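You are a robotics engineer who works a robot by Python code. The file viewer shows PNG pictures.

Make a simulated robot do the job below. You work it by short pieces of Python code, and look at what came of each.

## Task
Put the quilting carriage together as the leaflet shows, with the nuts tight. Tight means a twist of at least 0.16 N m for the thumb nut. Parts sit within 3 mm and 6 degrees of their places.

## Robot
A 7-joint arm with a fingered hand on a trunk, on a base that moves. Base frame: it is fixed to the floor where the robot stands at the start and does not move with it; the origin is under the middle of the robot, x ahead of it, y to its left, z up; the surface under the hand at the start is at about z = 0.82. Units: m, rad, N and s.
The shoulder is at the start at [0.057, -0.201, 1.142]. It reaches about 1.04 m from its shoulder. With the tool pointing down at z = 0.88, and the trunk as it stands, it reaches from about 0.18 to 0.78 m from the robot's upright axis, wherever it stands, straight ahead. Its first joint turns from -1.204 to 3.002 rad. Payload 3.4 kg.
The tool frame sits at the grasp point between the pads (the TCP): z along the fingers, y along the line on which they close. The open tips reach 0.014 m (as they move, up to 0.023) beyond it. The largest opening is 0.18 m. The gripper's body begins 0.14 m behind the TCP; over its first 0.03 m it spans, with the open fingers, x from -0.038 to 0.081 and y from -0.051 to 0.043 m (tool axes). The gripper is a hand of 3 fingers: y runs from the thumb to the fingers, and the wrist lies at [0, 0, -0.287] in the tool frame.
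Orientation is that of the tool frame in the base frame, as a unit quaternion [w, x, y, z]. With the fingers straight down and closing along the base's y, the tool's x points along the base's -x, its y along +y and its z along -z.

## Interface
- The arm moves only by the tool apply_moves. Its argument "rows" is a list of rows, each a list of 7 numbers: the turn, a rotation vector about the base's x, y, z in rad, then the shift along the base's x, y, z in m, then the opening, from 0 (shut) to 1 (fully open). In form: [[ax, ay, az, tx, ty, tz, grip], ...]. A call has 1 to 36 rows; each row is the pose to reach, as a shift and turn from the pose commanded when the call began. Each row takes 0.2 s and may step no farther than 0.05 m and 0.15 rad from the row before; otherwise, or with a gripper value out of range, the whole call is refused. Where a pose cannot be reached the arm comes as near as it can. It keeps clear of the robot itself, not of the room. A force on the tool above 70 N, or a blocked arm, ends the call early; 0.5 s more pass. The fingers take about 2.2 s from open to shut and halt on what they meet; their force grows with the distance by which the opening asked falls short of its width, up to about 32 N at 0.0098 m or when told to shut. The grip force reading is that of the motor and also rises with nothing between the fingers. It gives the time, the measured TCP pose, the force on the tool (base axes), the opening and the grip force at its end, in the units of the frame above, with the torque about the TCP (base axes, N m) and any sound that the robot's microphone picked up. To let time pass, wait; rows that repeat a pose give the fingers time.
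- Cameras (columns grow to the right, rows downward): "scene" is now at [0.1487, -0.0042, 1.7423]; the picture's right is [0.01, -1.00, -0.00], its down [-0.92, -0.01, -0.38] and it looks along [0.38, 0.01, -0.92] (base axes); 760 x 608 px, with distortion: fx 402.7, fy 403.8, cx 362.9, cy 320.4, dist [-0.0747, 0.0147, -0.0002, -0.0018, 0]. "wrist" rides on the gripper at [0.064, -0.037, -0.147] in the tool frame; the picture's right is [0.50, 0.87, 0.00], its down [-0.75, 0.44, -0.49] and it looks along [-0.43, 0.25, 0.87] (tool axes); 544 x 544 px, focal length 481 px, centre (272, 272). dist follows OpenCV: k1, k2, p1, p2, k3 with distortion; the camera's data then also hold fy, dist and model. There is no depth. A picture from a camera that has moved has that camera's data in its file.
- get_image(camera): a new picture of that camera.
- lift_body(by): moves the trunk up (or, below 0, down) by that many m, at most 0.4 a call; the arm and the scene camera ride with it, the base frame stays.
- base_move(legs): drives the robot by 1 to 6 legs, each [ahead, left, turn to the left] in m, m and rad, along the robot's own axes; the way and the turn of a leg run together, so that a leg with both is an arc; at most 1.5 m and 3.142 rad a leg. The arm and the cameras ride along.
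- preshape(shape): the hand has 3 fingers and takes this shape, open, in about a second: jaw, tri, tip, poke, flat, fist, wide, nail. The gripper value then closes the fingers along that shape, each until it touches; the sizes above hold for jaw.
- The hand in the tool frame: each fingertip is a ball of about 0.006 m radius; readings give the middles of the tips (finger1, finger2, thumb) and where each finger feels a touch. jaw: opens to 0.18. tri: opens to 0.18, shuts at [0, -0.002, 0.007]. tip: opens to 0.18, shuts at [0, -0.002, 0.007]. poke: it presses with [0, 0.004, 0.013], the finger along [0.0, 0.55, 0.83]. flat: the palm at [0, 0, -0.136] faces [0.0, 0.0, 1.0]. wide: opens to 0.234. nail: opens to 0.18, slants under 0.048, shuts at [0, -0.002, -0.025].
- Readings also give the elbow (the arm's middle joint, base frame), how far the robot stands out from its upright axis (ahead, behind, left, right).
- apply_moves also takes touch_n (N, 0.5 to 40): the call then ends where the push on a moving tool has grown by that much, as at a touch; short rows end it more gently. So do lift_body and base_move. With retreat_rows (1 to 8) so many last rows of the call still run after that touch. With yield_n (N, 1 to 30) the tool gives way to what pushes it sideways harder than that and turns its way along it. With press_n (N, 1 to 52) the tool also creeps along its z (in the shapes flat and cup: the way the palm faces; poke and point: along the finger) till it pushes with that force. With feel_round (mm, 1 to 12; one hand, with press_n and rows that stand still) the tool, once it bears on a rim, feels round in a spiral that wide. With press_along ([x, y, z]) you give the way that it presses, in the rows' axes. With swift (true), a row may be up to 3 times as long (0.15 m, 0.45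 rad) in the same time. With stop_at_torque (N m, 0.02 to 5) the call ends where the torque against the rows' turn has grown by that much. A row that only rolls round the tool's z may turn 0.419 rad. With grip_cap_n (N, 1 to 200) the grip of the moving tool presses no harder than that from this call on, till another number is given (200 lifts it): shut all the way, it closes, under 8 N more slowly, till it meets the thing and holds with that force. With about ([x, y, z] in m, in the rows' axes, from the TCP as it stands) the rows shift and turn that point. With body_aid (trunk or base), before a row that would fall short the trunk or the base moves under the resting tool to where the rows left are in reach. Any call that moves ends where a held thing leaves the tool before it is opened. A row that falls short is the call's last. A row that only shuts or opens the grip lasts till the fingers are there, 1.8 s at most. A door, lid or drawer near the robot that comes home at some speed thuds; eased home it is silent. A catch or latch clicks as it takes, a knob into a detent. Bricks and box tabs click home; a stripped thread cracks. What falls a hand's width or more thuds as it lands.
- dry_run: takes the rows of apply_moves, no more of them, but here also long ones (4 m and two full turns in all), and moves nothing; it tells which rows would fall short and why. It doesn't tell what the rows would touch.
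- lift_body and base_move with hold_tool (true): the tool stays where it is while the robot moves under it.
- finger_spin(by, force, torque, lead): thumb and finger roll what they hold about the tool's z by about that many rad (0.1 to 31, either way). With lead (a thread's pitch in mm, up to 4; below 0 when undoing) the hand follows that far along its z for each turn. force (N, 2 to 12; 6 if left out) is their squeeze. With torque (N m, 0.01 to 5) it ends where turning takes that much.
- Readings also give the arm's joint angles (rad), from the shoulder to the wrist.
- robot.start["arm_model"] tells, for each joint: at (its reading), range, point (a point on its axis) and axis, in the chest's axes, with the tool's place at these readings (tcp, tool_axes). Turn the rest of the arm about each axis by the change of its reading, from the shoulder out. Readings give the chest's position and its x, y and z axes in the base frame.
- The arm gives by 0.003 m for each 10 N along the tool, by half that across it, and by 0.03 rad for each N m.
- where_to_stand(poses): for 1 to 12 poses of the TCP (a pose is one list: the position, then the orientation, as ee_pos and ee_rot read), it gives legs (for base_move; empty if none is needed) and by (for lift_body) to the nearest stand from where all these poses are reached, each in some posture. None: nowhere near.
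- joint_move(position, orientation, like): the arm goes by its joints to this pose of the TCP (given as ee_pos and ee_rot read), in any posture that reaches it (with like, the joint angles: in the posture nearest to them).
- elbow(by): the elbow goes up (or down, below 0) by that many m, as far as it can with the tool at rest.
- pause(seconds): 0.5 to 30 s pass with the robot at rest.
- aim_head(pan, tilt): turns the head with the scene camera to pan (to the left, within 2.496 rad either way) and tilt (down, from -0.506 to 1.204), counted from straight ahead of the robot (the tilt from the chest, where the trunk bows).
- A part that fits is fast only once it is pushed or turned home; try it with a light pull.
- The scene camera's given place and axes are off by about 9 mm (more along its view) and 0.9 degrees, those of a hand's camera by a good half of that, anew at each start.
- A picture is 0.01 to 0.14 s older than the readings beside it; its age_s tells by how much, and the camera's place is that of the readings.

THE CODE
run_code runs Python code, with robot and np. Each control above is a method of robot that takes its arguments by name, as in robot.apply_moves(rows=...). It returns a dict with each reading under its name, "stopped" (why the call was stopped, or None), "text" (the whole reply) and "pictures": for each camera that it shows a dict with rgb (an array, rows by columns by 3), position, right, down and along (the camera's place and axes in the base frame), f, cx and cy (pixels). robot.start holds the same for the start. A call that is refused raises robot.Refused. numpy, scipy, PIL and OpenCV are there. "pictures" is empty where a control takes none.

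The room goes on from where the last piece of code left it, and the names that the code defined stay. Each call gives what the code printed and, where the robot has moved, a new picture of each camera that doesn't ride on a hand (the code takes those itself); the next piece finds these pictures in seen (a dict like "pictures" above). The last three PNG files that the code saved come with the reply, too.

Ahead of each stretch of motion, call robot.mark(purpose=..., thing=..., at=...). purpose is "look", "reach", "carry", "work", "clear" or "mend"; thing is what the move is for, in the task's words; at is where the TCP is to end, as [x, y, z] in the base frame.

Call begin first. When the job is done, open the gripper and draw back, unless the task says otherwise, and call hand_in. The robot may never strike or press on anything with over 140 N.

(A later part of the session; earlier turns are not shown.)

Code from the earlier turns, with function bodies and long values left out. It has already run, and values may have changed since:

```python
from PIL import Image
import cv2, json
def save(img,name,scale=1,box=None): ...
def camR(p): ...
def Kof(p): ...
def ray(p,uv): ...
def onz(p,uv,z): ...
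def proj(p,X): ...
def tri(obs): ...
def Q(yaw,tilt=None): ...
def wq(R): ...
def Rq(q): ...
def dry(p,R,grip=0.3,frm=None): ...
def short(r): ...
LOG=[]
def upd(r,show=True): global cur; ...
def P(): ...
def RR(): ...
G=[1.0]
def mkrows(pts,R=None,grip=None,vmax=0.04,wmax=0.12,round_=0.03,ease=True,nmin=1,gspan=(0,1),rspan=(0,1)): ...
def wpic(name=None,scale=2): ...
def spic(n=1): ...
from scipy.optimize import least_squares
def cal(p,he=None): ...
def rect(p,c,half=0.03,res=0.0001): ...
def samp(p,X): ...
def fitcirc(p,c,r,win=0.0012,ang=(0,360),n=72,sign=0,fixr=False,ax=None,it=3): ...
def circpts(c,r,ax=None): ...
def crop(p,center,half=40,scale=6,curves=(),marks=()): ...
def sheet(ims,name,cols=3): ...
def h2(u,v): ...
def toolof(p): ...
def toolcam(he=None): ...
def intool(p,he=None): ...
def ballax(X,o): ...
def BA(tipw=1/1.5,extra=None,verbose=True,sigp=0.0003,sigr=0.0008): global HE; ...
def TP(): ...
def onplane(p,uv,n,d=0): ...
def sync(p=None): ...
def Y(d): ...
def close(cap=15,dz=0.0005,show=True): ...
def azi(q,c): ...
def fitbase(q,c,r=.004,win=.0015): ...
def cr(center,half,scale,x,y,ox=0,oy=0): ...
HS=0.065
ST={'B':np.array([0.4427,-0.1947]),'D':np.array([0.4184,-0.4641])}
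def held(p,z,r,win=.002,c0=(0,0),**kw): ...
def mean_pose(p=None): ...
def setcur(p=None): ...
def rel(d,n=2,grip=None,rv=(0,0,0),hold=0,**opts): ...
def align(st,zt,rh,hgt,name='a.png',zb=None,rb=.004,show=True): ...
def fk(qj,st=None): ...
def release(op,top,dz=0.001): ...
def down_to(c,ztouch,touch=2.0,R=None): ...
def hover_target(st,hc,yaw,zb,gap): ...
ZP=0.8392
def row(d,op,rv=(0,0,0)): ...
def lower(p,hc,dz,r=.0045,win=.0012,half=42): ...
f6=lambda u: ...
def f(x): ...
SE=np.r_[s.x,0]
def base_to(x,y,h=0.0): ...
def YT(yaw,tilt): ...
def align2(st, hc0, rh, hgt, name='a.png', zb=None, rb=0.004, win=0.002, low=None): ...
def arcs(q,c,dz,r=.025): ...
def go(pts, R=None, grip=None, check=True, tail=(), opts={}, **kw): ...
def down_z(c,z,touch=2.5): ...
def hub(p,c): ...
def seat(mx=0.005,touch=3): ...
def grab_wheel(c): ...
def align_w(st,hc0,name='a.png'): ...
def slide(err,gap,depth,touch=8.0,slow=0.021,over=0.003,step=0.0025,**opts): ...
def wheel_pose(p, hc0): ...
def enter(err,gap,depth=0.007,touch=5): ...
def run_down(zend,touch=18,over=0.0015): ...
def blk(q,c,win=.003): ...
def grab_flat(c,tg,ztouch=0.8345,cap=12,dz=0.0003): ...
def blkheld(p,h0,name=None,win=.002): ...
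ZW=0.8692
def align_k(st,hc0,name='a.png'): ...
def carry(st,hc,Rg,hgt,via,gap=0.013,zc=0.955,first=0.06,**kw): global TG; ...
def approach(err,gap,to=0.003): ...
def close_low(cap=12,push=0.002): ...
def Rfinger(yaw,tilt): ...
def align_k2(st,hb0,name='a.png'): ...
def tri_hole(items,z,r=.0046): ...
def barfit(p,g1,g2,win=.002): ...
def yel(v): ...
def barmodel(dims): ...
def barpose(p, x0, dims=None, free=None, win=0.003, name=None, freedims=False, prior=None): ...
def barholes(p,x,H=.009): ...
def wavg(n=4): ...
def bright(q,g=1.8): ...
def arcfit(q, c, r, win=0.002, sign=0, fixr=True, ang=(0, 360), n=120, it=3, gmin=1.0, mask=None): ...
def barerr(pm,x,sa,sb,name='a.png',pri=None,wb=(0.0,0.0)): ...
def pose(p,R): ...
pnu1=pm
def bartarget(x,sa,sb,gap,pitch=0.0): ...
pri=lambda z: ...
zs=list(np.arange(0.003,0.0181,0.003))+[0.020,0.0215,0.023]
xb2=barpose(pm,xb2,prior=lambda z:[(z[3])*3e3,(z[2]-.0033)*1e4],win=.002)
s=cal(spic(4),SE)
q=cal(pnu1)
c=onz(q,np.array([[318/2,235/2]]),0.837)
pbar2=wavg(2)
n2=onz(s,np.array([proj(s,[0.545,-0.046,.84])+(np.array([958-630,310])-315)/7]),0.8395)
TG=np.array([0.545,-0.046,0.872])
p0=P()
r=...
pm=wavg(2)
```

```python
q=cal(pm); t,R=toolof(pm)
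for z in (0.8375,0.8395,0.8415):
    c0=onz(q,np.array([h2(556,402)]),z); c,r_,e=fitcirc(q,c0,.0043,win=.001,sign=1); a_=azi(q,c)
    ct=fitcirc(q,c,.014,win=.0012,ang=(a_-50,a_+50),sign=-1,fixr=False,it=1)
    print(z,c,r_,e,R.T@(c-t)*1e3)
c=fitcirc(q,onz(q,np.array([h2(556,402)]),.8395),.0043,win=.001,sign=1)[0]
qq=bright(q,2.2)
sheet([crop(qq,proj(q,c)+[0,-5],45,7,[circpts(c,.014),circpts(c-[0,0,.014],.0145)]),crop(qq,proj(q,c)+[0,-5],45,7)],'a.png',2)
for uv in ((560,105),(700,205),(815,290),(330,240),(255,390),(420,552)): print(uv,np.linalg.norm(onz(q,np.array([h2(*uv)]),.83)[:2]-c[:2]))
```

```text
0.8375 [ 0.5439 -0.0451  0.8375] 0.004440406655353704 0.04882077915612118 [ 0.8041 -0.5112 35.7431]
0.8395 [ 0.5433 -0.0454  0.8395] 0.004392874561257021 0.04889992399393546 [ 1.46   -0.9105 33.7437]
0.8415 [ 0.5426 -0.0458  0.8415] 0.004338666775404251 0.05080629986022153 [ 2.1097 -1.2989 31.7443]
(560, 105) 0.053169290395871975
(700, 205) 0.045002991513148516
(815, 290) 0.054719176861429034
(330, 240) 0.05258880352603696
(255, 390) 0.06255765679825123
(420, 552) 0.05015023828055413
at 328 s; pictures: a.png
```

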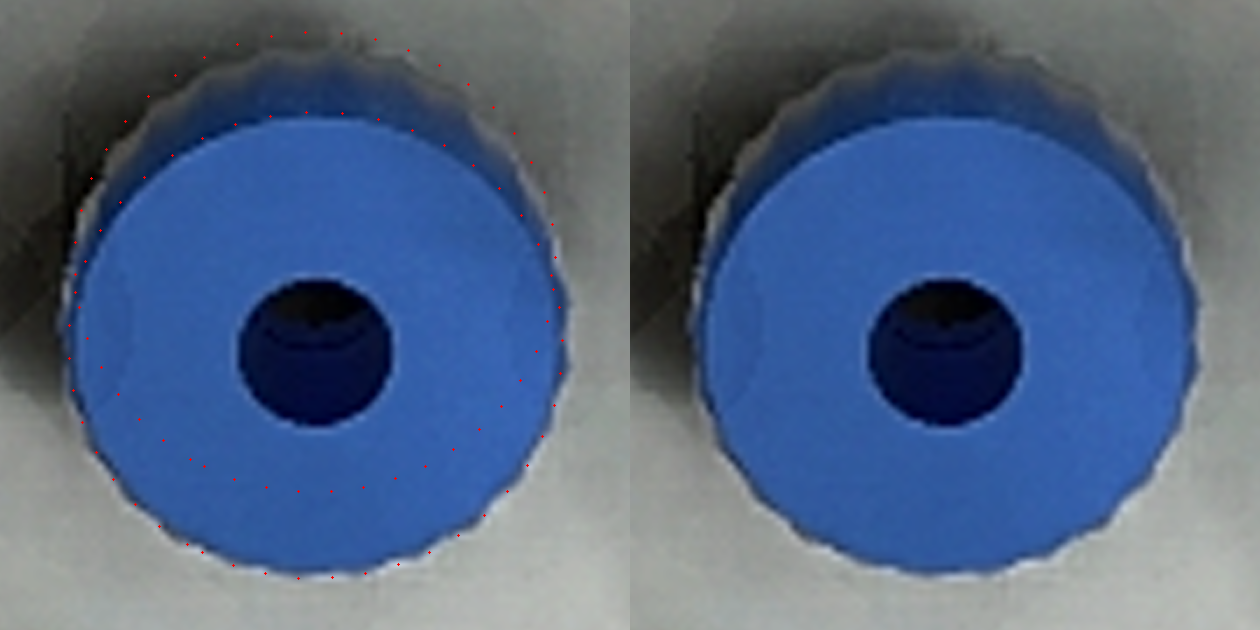

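```python
i1=[k for k,pp in enumerate(LOG) if abs(pp['t']-291.5)<.05][-1]; i2=[k for k,pp in enumerate(LOG) if abs(pp['t']-298.6)<.05][-1]
for i,uv in ((i1,(995,598)),(i2,(1072,669))):
    q1=cal(LOG[i]); c1=fitcirc(q1,onz(q1,np.array([h2(*uv)]),.84),.0043,win=.001,sign=1)[0]
    print(tri([(q1,np.array([proj(q1,c1)])),(q,np.array([proj(q,c)]))]))
i3=[k for k,pp in enumerate(LOG) if abs(pp['t']-280.3)<.05][-1]
q3=cal(LOG[i3]); c4=fitcirc(q3,onz(q3,np.array([h2(670,726)]),.836),.0043,win=.001,sign=1); print(c4)
sheet([crop(bright(q3,2.2),(335,353),45,7,[circpts(c4[0],.0137),circpts(c4[0]-[0,0,.015],.0143)]),crop(bright(cal(LOG[i2]),2.2),(520,328),45,7)],'a.png',2)
```

```text
[ 0.5422 -0.0464  0.8445]
[ 0.5429 -0.0458  0.8414]
(array([0.9   , 0.2093, 0.836 ]), np.float64(0.00438258191809055), 0.07970921284670013)
at 328 s; pictures: a.png
```

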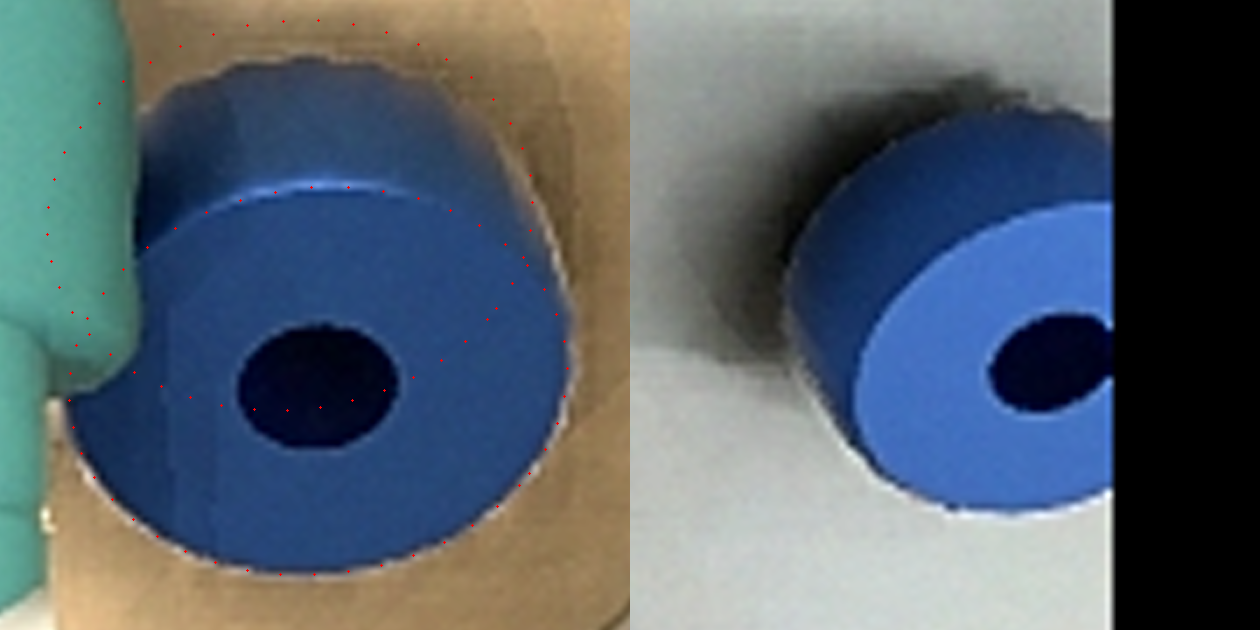

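```python
c=np.array([0.5428,-0.0457])
r=down_z(c,0.8420)
r=upd(robot.apply_moves(rows=[[0,0,0,0,0,0,0.0]]*3,grip_cap_n=10)); G[0]=0.0; print(r['fingertips'],r.get('touch'))
pm=wavg(2); save(pm['rgb'],'w.png',2)
```

```text
t 330.8 pos [0.5432, -0.0458, 0.8405] rot [0.0, 0.018, 1.0, -0.002] F [-0.2, 0.4, 0.2] T [0.01, -0.01, -0.04] open 0.04 gf 0.1 stopped: None
t 332.2 pos [0.5432, -0.0456, 0.8404] rot [0.0, 0.016, 1.0, -0.002] F [-0.2, 0.1, 0.4] T [0.0, 0.02, 0.0] open 0.0254 gf 9.5 stopped: None
[[0.0152, 0.0093, 0.0062], [-0.0147, 0.0093, 0.0064], [-0.0003, -0.0185, 0.007]] [[0.0122, 0.0074, 0.0069], [-0.0119, 0.0074, 0.0067], [-0.0011, -0.0153, 0.0072]]
at 332 s; pictures: scene, w.png
```

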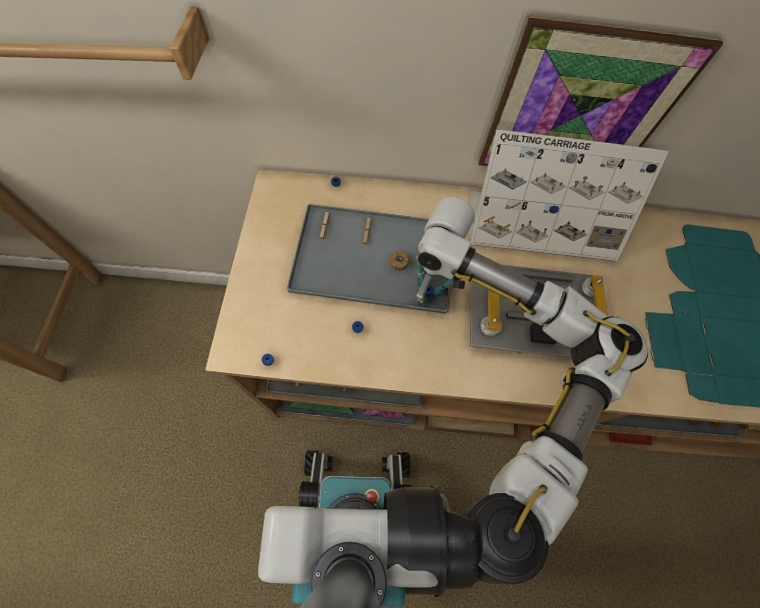

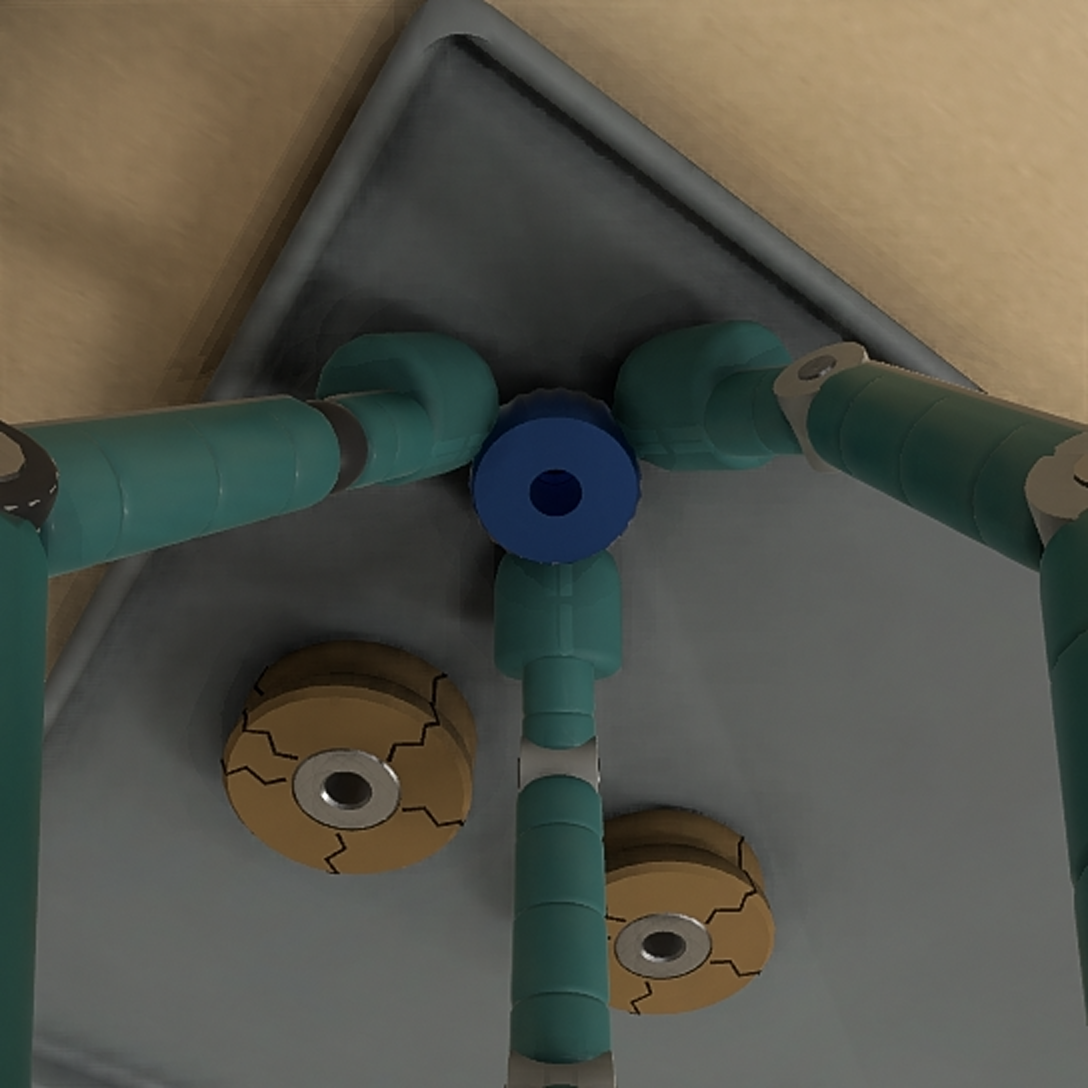

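```python
def nutheld(p,z=None,g=(0,-.0005,-.001)):
    q=cal(p); t,R=toolof(p); g=np.array(g,float)
    if z is not None: g[2]=z
    c,r_,e=fitcirc(q,t+R@g,.00435,win=.002,sign=1,ax=R@np.diag([1,-1,-1.])); hc=R.T@(c-t)
    print('nut top hole, tool mm',hc*1e3,'r',round(r_*1e3,3),round(e,2)); return hc
for z in (0.001,-0.001,-0.002): hc=nutheld(pm,z)
hc=nutheld(pm,-0.001); HN=0.016
robot.mark(purpose='carry',thing='blue thumb nut',at=[float(ST['C'][0]),float(ST['C'][1]),0.917])
setcur()
r=carry('C',hc,Y(-2),HN,[(0.545,-0.12,0.95)],gap=0.018,zc=0.955,first=0.075)
print(r['fingertips'],r.get('touch'))
pm=wavg(); save(pm['rgb'],'w.png',2); hc=nutheld(pm,-0.001)
```

```text
nut top hole, tool mm [-1.9405  0.8316  1.    ] r 4.47 0.12
nut top hole, tool mm [-1.1019  0.3213 -1.    ] r 4.407 0.11
nut top hole, tool mm [-0.6799  0.0733 -2.    ] r 4.374 0.12
nut top hole, tool mm [-1.1019  0.3213 -1.    ] r 4.407 0.11
t 336.0 pos [0.5576, -0.4789, 0.9391] rot [0.0, 0.016, 1.0, -0.002] F [-0.2, 0.1, -0.8] T [0.01, 0.0, 0.02] open 0.0253 gf 10.1 stopped: None
   off target mm [ 1.1125 -1.6173  1.9   ]
[[0.0151, 0.008, 0.007], [-0.0169, 0.008, 0.0065], [0.0001, -0.0191, 0.0076]] [[0.0115, 0.0071, 0.0072], [-0.0132, 0.0052, 0.0069], [-0.0008, -0.0156, 0.0065]]
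nut top hole, tool mm [-1.5446  0.1874 -1.    ] r 4.411 0.14
at 336 s; pictures: scene, w.png
```

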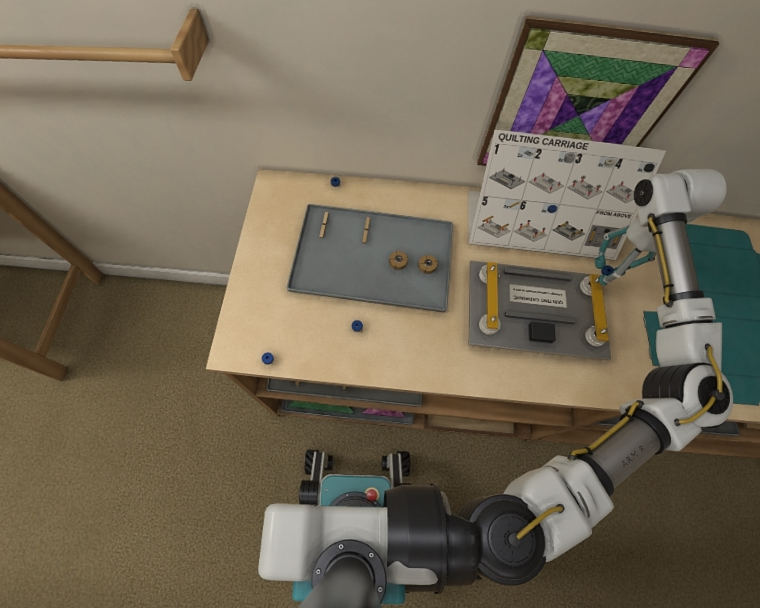

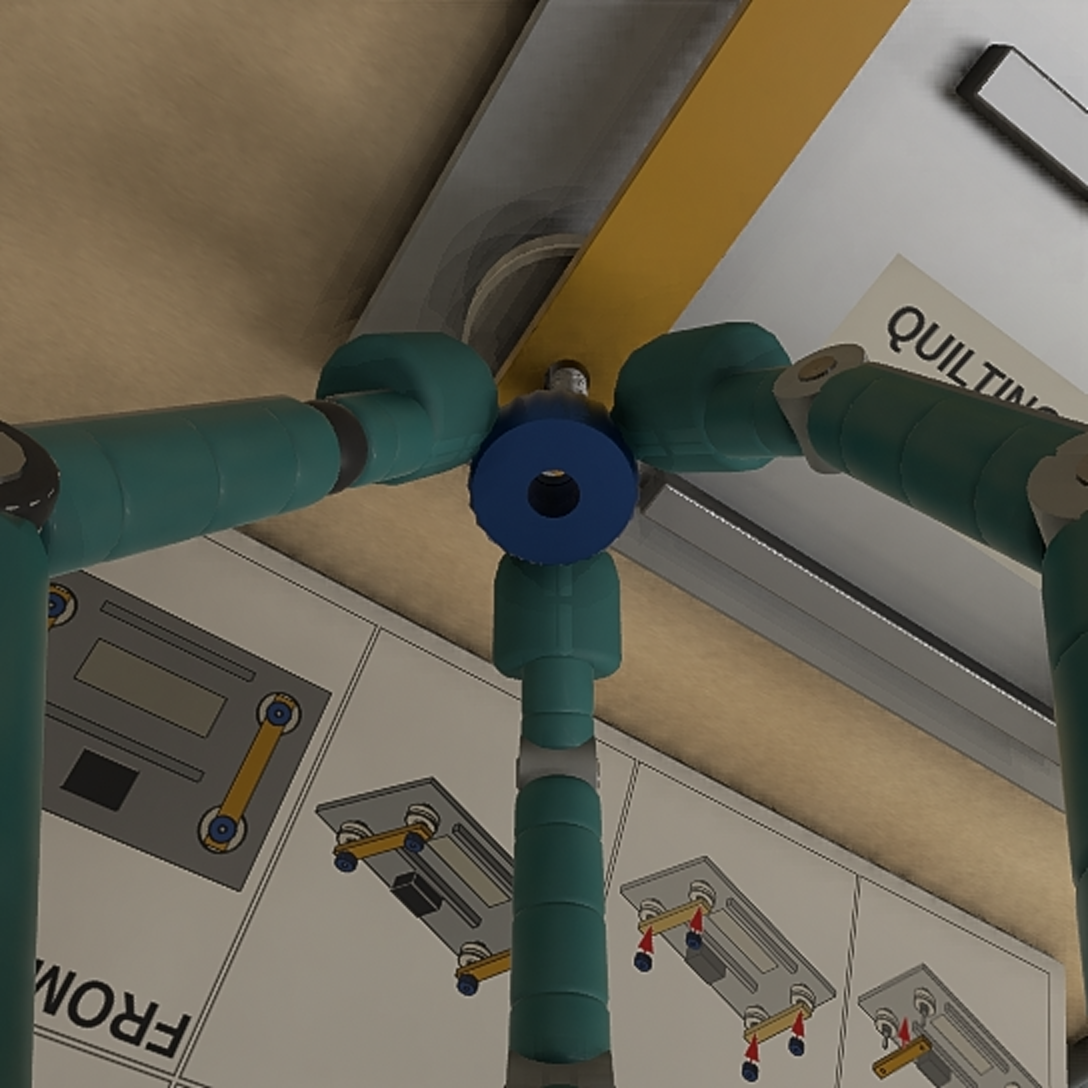

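```python
ZB=0.8872; HN=0.018
hc=nutheld(pm,-0.003)
q=cal(pm); t,R=toolof(pm); dz=(mean_pose(pm)-t)[2]; print(t,pm['tp'])
c0=np.r_[ST['C']+(t-mean_pose(pm))[:2],ZB-dz]; a_=azi(q,c0)
ch,_,e=fitcirc(q,c0,.0048,win=.002,ang=(a_-75,a_+75),n=40,fixr=True,sign=1); print(ch,e,c0)
qq=bright(q,1.8); nb=t+R@(hc+[0,0,HN])
print('nut bottom',nb)
sheet([crop(qq,proj(q,c0)+[0,5],25,12,[circpts(ch,.0048),circpts(ch+[0,0,.005],.004)]),crop(qq,proj(q,c0)+[0,5],25,12),crop(bright(q,3),proj(q,nb)+[0,10],50,6,[circpts(nb,.0043),circpts(t+R@hc,.0137)])],'a.png',3)
```

```text
nut top hole, tool mm [-0.6958 -0.312  -3.    ] r 4.35 0.08
[ 0.5585 -0.4783  0.9386] [ 0.5576 -0.4789  0.9391]
[ 0.5575 -0.4763  0.887 ] 0.12874633824932602 [ 0.5581 -0.4767  0.887 ]
nut bottom [ 0.5592 -0.4787  0.9236]
at 336 s; pictures: a.png
```

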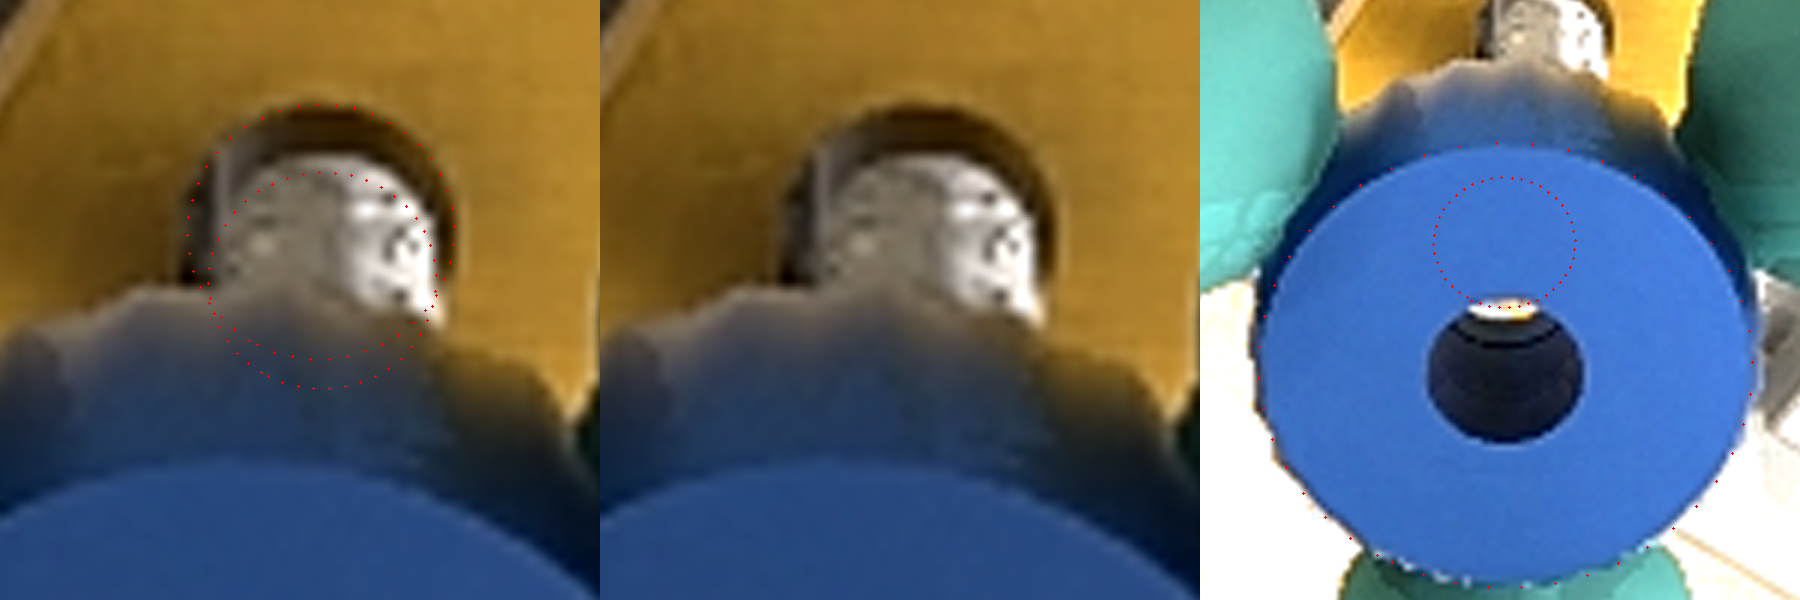

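```python
def raycast(q,uv):
    # first hit of pixel rays in a simple model of the assembly; returns points and ids (1 bar,2 wheel,3 plate label area)
    out=np.full((len(uv),3),np.nan); ids=np.zeros(len(uv),int)
    Xb=onz(q,uv,ZB); Xw=onz(q,uv,ZW); Xp=onz(q,uv,ZP); Xb2=onz(q,uv,ZB-.01)
    nearbar=np.zeros(len(uv),bool)
    for s1,s2 in (('A','B'),('C','D')):
        c=(ST[s1]+ST[s2])/2; d=(ST[s1]-ST[s2]); d=d/np.linalg.norm(d); n=np.array([-d[1],d[0]])
        l=(Xb[:,:2]-c)@d; w=(Xb[:,:2]-c)@n; camw=(q['position'][:2]-c)@n
        far=(w*np.sign(camw)<0)|(abs(camw)<.012)
        m=(abs(l)<.092)&(abs(abs(w)-.012)<.0025)&far; out[m]=Xb[m]; ids[m]=1
        nearbar|=((abs(l)<.094)&(abs(w)<.016))|((abs((Xb2[:,:2]-c)@d)<.094)&(abs((Xb2[:,:2]-c)@n)<.016))
    for k in ST:
        r_=np.linalg.norm(Xw[:,:2]-ST[k],axis=1); m=(~nearbar)&(abs(r_-.0245)<.002); out[m]=Xw[m]; ids[m]=2
    c=sum(ST.values())/4; d=(ST['A']-ST['B']); d=d/np.linalg.norm(d); n=np.array([-d[1],d[0]])
    l=(Xp[:,:2]-c)@d; w=(Xp[:,:2]-c)@n
    m=(ids==0)&(~nearbar)&(l>-.02)&(l<.05)&(abs(w)<.085); out[m]=Xp[m]; ids[m]=3
    return out,ids
def handmask(im):
    v=cv2.GaussianBlur(im,(0,0),1).astype(float); m=((v[...,1]>v[...,0]+8)|(v[...,2]>v[...,0]+20)).astype(np.uint8)
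    return cv2.dilate(cv2.morphologyEx(m,cv2.MORPH_CLOSE,np.ones((15,15),np.uint8)),np.ones((13,13),np.uint8))>0
def register(p1,p2,name=None):
    # returns d: a point at X in picture 1's frame lies at X+d in picture 2's frame
    q1,q2=cal(p1),cal(p2); g1=cv2.GaussianBlur(q1['rgb'].astype(np.float32),(0,0),.8); g2=cv2.GaussianBlur(q2['rgb'].astype(np.float32),(0,0),.8)
    gx=cv2.Sobel(g1,cv2.CV_32F,1,0)/8; gy=cv2.Sobel(g1,cv2.CV_32F,0,1)/8; k=np.hypot(gx,gy).argmax(2); ii,jj=np.indices(k.shape); gx=gx[ii,jj,k]; gy=gy[ii,jj,k]; mag=np.hypot(gx,gy)
    ed=cv2.Canny(cv2.GaussianBlur(q1['rgb'],(0,0),.8),20,45)>0; ed&=~handmask(q1['rgb']); ed[:4]=ed[-4:]=False; ed[:,:4]=ed[:,-4:]=False
    vv,uu=np.nonzero(ed&(mag>3)); uv=np.c_[uu,vv].astype(float); X,ids=raycast(q1,uv); ok=ids>0
    X,ids,uv=X[ok],ids[ok],uv[ok]; nn=np.c_[gx[vv,uu],gy[vv,uu]][ok]; nn/=np.linalg.norm(nn,axis=1)[:,None]
    dn=np.array([onz(q1,np.array([u_+n_]),x_[2])-x_ for u_,n_,x_ in zip(uv,nn,X)])
    hm=handmask(q2['rgb']); Q1=dict(q1,rgb=g1); Q2=dict(q2,rgb=g2); s_=np.arange(-3,3.01,.5); d=np.zeros(3)
    A=samp(Q1,X[:,None]+dn[:,None]*s_[None,:,None]); A=(A-A.mean(1,keepdims=True)).reshape(len(X),-1); A/=np.linalg.norm(A,axis=1)[:,None]
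    for W in (5,3,1.5,1.0):
        sh=np.arange(-W,W+.01,.125 if W<2 else .25); sc=[]
        for o in sh:
            B=samp(Q2,X[:,None]+d+dn[:,None]*(s_+o)[None,:,None]); B=(B-B.mean(1,keepdims=True)).reshape(len(X),-1); sc.append((A*B).sum(1)/(np.linalg.norm(B,axis=1)+1e-6))
        sc=np.array(sc).T; o=sh[sc.argmax(1)]; u2=proj(q2,X+d+dn*o[:,None]); n2=proj(q2,X+d+dn*(o[:,None]+1))-u2; n2/=np.linalg.norm(n2,axis=1)[:,None]
        ui=np.clip(np.round(u2).astype(int),0,543); ok=(sc.max(1)>.85)&(u2.min(1)>4)&(u2.max(1)<539)&~hm[ui[:,1],ui[:,0]]&(abs(o)<W-.01)
        cnt=np.array([max(1,(ok&(ids==k)).sum()) for k in range(4)]); wt=np.minimum(1,np.sqrt(100/cnt))[ids]
        s=least_squares(lambda x:np.r_[(((proj(q2,X+x)-u2)*n2).sum(1)*wt)[ok],x*500],d,loss='cauchy',f_scale=.3,x_scale=1e-3); d=s.x
    print('register d mm',d*1e3,'n',cnt[1:],'res',round(float(np.median(abs(s.fun))),2),'sd',np.sqrt(np.diag(np.linalg.inv(s.jac.T@s.jac)))*300)
    if name:
        im=cv2.resize(q2['rgb'],None,fx=2,fy=2,interpolation=cv2.INTER_CUBIC)
        for u_ in proj(q2,X+d)[ok]: cv2.circle(im,(int(u_[0]*2+1),int(u_[1]*2+1)),1,(255,0,0),-1)
        Image.fromarray(im).save(name)
    return d
print(register(pbar2,pm))
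p1=pm; S1=np.array([0.5577,-0.4762,ZP+HS-dz]); nbt=np.array([-.0011,-.0002,.015]); nb=t+R@nbt
err=(S1-nb)[:2]; gap=nb[2]-S1[2]; print(err,gap)
r=approach(err,gap,to=0.0035)
pm=wavg(); d=register(p1,pm,'b.png'); t,R=toolof(pm); hc2=nutheld(pm,-0.003); nb=t+R@(nbt+hc2-hc); err=(S1+d-nb)[:2]; gap=nb[2]-(S1+d)[2]; print('err',err*1e3,'gap',gap*1e3,'map',(ST['C']-(mean_pose()+R@nbt)[:2])*1e3)
```

```text
register d mm [ 1.2604  0.112  -0.7681] n [ 68  38 404] res 0.01 sd [0.0241 0.0411 0.1024]
[ 0.0013  0.0001 -0.0008]
[-0.0019  0.0024] 0.019665379762075497
t 337.4 pos [0.5564, -0.4756, 0.9223] rot [0.0, 0.018, 1.0, -0.002] F [0.6, -0.6, 0.0] T [0.0, -0.04, -0.01] open 0.0248 gf 10.1 stopped: None
register d mm [-0.1303 -0.2876 -0.0857] n [244 113 510] res 0.06 sd [0.0206 0.0248 0.0783]
nut top hole, tool mm [-0.9203 -0.9106 -3.    ] r 4.343 0.13
err [-1.2456 -0.2473] gap 3.480507182198611 map [-0.4675 -1.2232]
at 337 s; pictures: scene, b.png
```

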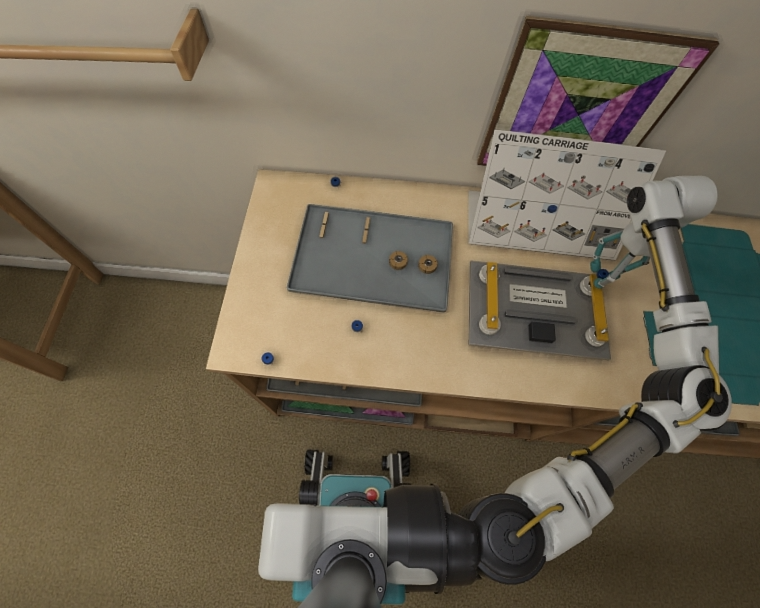

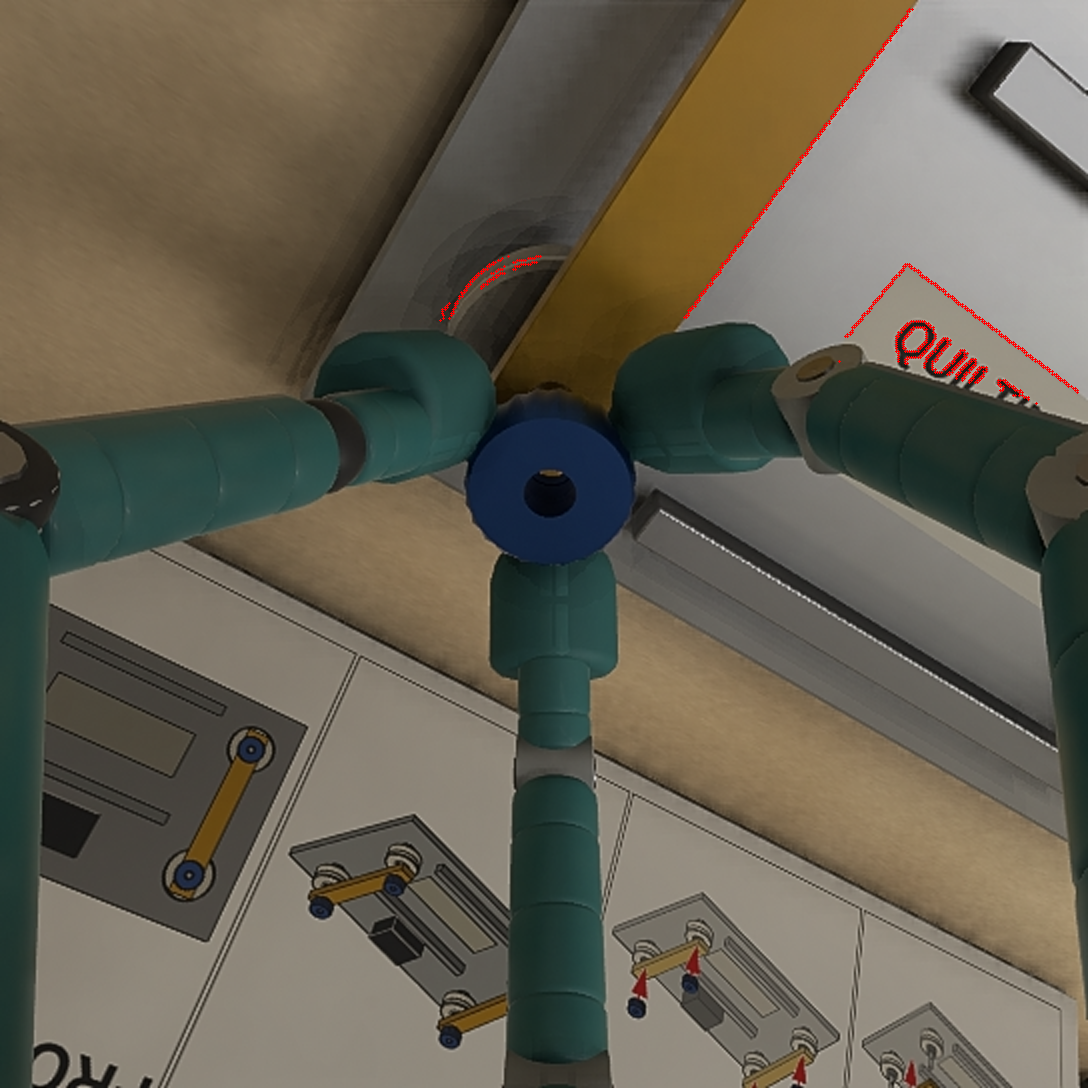

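```python
p2=pm; S2=S1+d; nbt2=nbt+hc2-hc
zs=[0.0005,0.002,0.0035,0.005,0.0065,0.008,0.0095,0.011,0.0125,0.014,0.0155,0.017]
r=upd(robot.apply_moves(rows=[[0,0,0,-0.001,-0.0005,-z,0.0] for z in zs],touch_n=3)); print(r['fingertips'],r.get('touch')); print([l for l in r['text'].split('\n') if 'sound' in l or 'hear' in l])
pm=wavg(); d=register(p2,pm); t,R=toolof(pm); hc3=nutheld(pm,-0.003); nb=t+R@(nbt+hc3-hc); print('err',(S2+d-nb)[:2]*1e3,'gap',(nb[2]-(S2+d)[2])*1e3); save(pm['rgb'],'w.png',2)
```

```text
t 340.2 pos [0.5553, -0.4757, 0.9075] rot [0.0, 0.018, 1.0, -0.002] F [1.1, 0.7, -0.1] T [0.04, 0.0, 0.02] open 0.0241 gf 10.5 stopped: stopped in row 12: the force on the tool changed by as much as was asked; the commanded pose now lies on the row's line, as far along as the tool got
[[0.0141, 0.0096, 0.0071], [-0.0162, 0.009, 0.0069], [-0.0001, -0.0185, 0.0074]] [[0.0113, 0.0075, 0.0066], [-0.0132, 0.0068, 0.0068], [-0.0012, -0.0149, 0.0076]]
[]
register d mm [-0.7771  0.0719 -0.3539] n [237 118 370] res 0.0 sd [0.0162 0.0271 0.08  ]
nut top hole, tool mm [-0.8415 -0.5655 -3.    ] r 4.366 0.17
err [-0.6684 -0.3295] gap -12.178015268730302
at 340 s; pictures: scene, w.png
```

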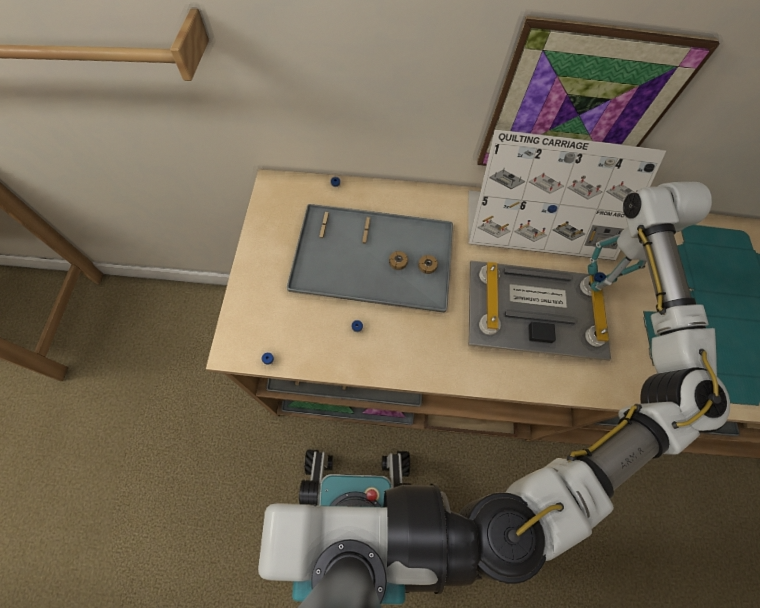

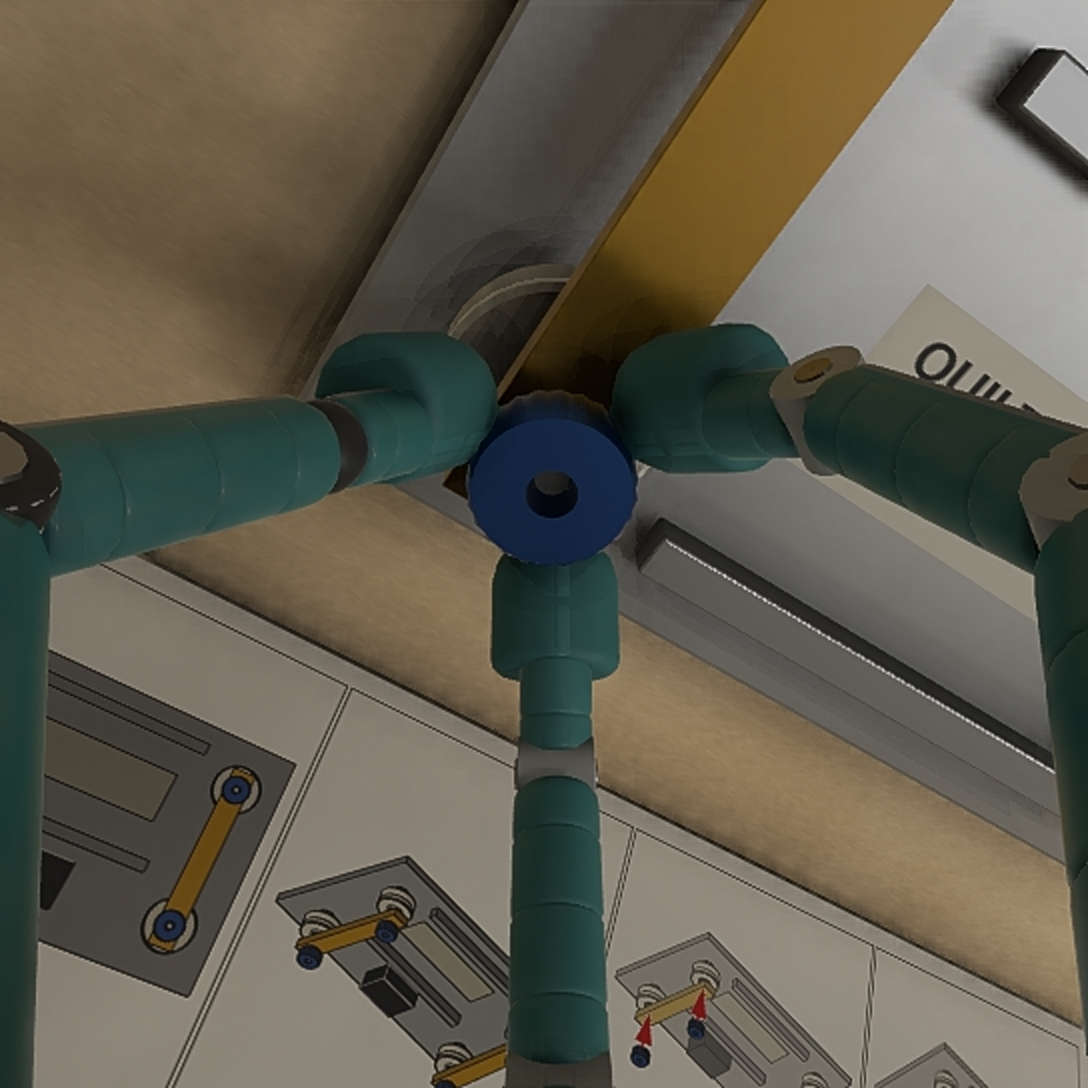

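```python
robot.mark(purpose='work',thing='blue thumb nut',at=[0.5555,-0.476,0.903])
p3=pm; S3=S2+d
r=robot.finger_spin(by=6.3,force=6,torque=0.2,lead=1.25); upd(r); print(r['text'])
pm=wavg(); save(pm['rgb'],'w.png',2); d=register(p3,pm)
sheet([crop(bright(cal(z),2.5),(276,243),50,6) for z in (p3,pm)],'a.png',2)
```

```text
t 359.9 pos [0.557, -0.4769, 0.907] rot [-0.001, 1.0, -0.023, 0.0] F [-0.8, 0.0, -0.3] T [-0.01, 0.0, -0.03] open 0.0369 gf 0.1 stopped: None
t: 359.9
ee_pos: [0.557, -0.4769, 0.907]
ee_rot: [-0.001, 1.0, -0.023, 0.0]
force: [-0.8, 0.0, -0.3]
mean force: [0.2, -0.41, -0.42]
wrist_torque: [-0.01, 0.0, -0.03]
opening: 0.0369
grip_force: 0.1
shape: tip
fingertips: [[0.0205, 0.0118, 0.0066], [-0.0202, 0.012, 0.0069], [-0.0007, -0.0239, 0.0072]]
joint angles: [1.178, 0.942, -0.569, 1.19, 1.045, -1.974, 1.607]
elbow: [0.2225, -0.37, 1.072]
trunk travel left (down, up): [-0.272, 0.27]
robot x, y, heading: [-0.0518, 0.1313, -0.002]
stands out: [0.697, 0.286, 0.269, 0.651]
chest position: [-0.0181, 0.1232, 1.1651]
chest axes: [[0.9947, -0.0008, -0.1024], [0.0014, 1.0, 0.0061], [0.1024, -0.0062, 0.9947]]
head pan, tilt: [0.014, 1.175]
fingers rolled: 6.301
strokes: 3
register d mm [0.997  0.1945 2.3805] n [226   1 268] res 0.09 sd [0.0423 0.0148 0.0822]
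at 360 s; pictures: scene, w.png, a.png
```

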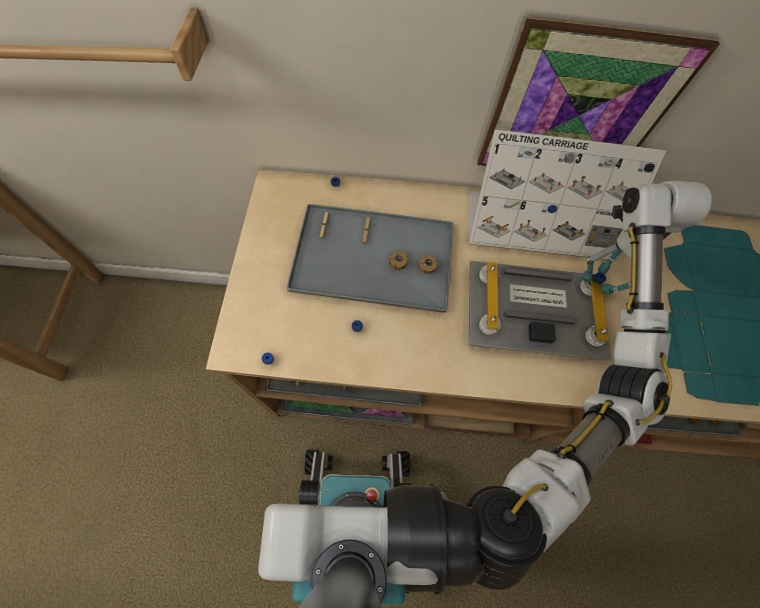

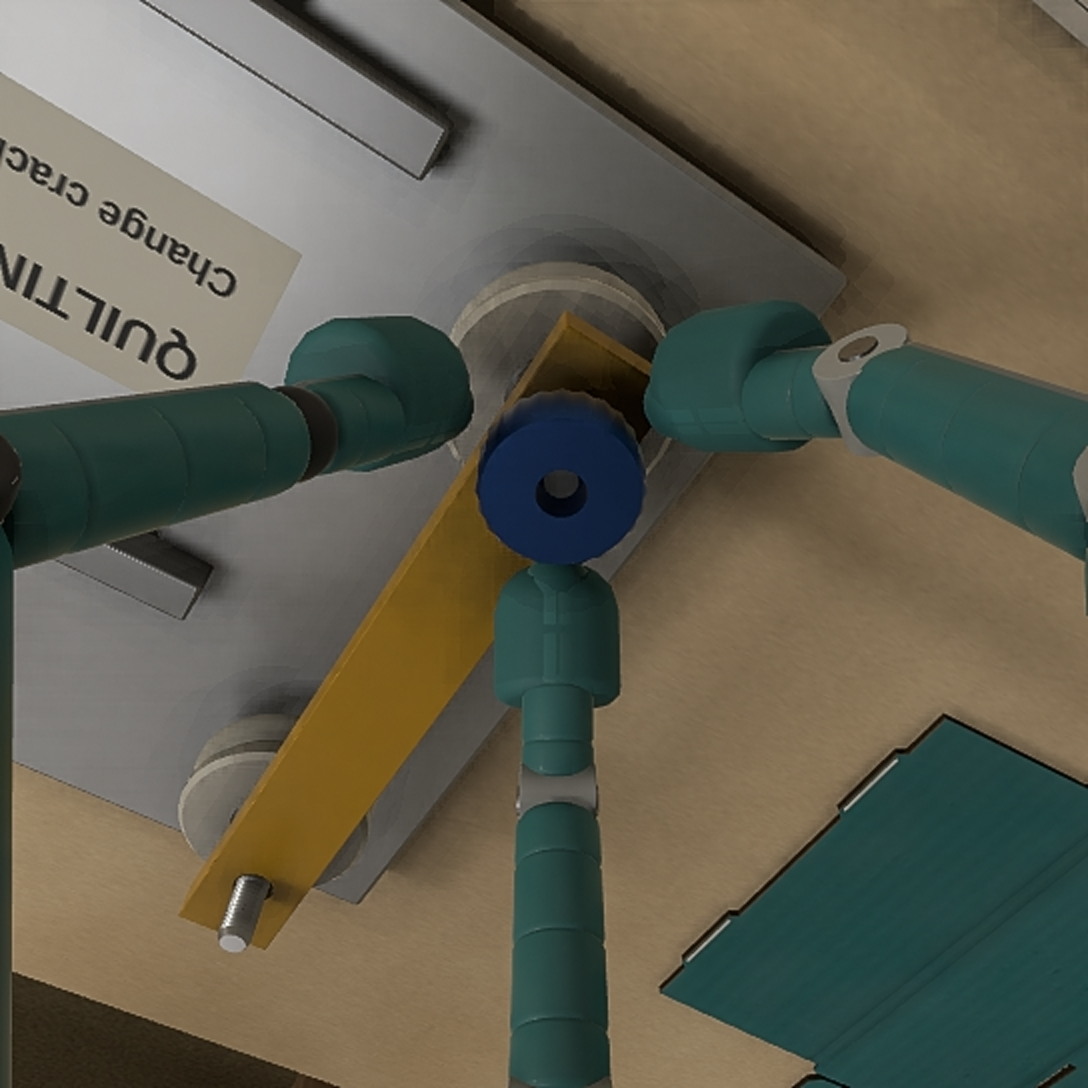

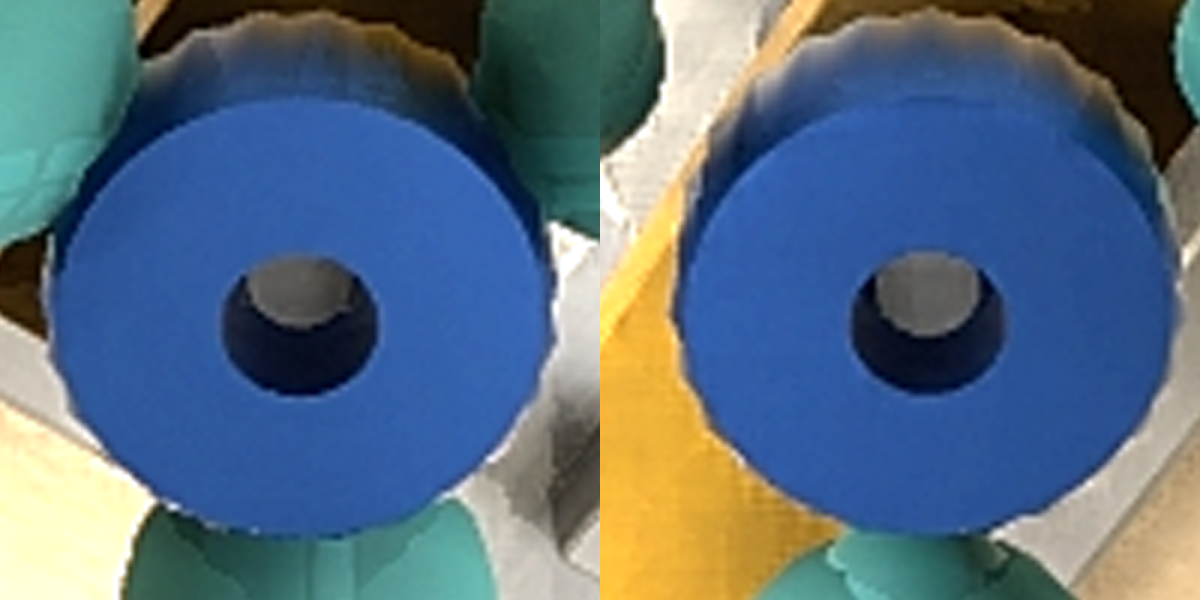

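```python
p4=pm
r=robot.finger_spin(by=28,force=8,torque=0.22,lead=1.25); upd(r); print(r['text'])
pm=wavg(); save(pm['rgb'],'w.png',2)
sheet([crop(bright(cal(z),2.5),(276,243),50,6) for z in (p4,pm)],'a.png',2)
```

```text
t 423.8 pos [0.5581, -0.4795, 0.9018] rot [-0.002, 0.714, -0.7, -0.011] F [0.8, -0.1, 0.3] T [0.05, 0.02, 0.01] open 0.0373 gf 0.2 stopped: None
t: 423.8
ee_pos: [0.5581, -0.4795, 0.9018]
ee_rot: [-0.002, 0.714, -0.7, -0.011]
force: [0.8, -0.1, 0.3]
mean force: [-0.66, 0.56, 0.3]
wrist_torque: [0.05, 0.02, 0.01]
opening: 0.0373
grip_force: 0.2
shape: tip
fingertips: [[0.0223, 0.0121, 0.007], [-0.0215, 0.0132, 0.0084], [0.0001, -0.0251, 0.0056]]
joint angles: [1.157, 0.857, -0.428, 1.112, 0.897, -2.028, 3.025]
elbow: [0.2378, -0.3538, 1.0619]
trunk travel left (down, up): [-0.272, 0.27]
robot x, y, heading: [-0.0518, 0.1313, -0.002]
stands out: [0.688, 0.286, 0.269, 0.697]
chest position: [-0.0181, 0.1234, 1.1656]
chest axes: [[0.9948, -0.0008, -0.102], [0.0014, 1.0, 0.006], [0.102, -0.0061, 0.9948]]
head pan, tilt: [0.014, 1.175]
fingers rolled: 4.835
strokes: 9
at 424 s; pictures: scene, w.png, a.png
```

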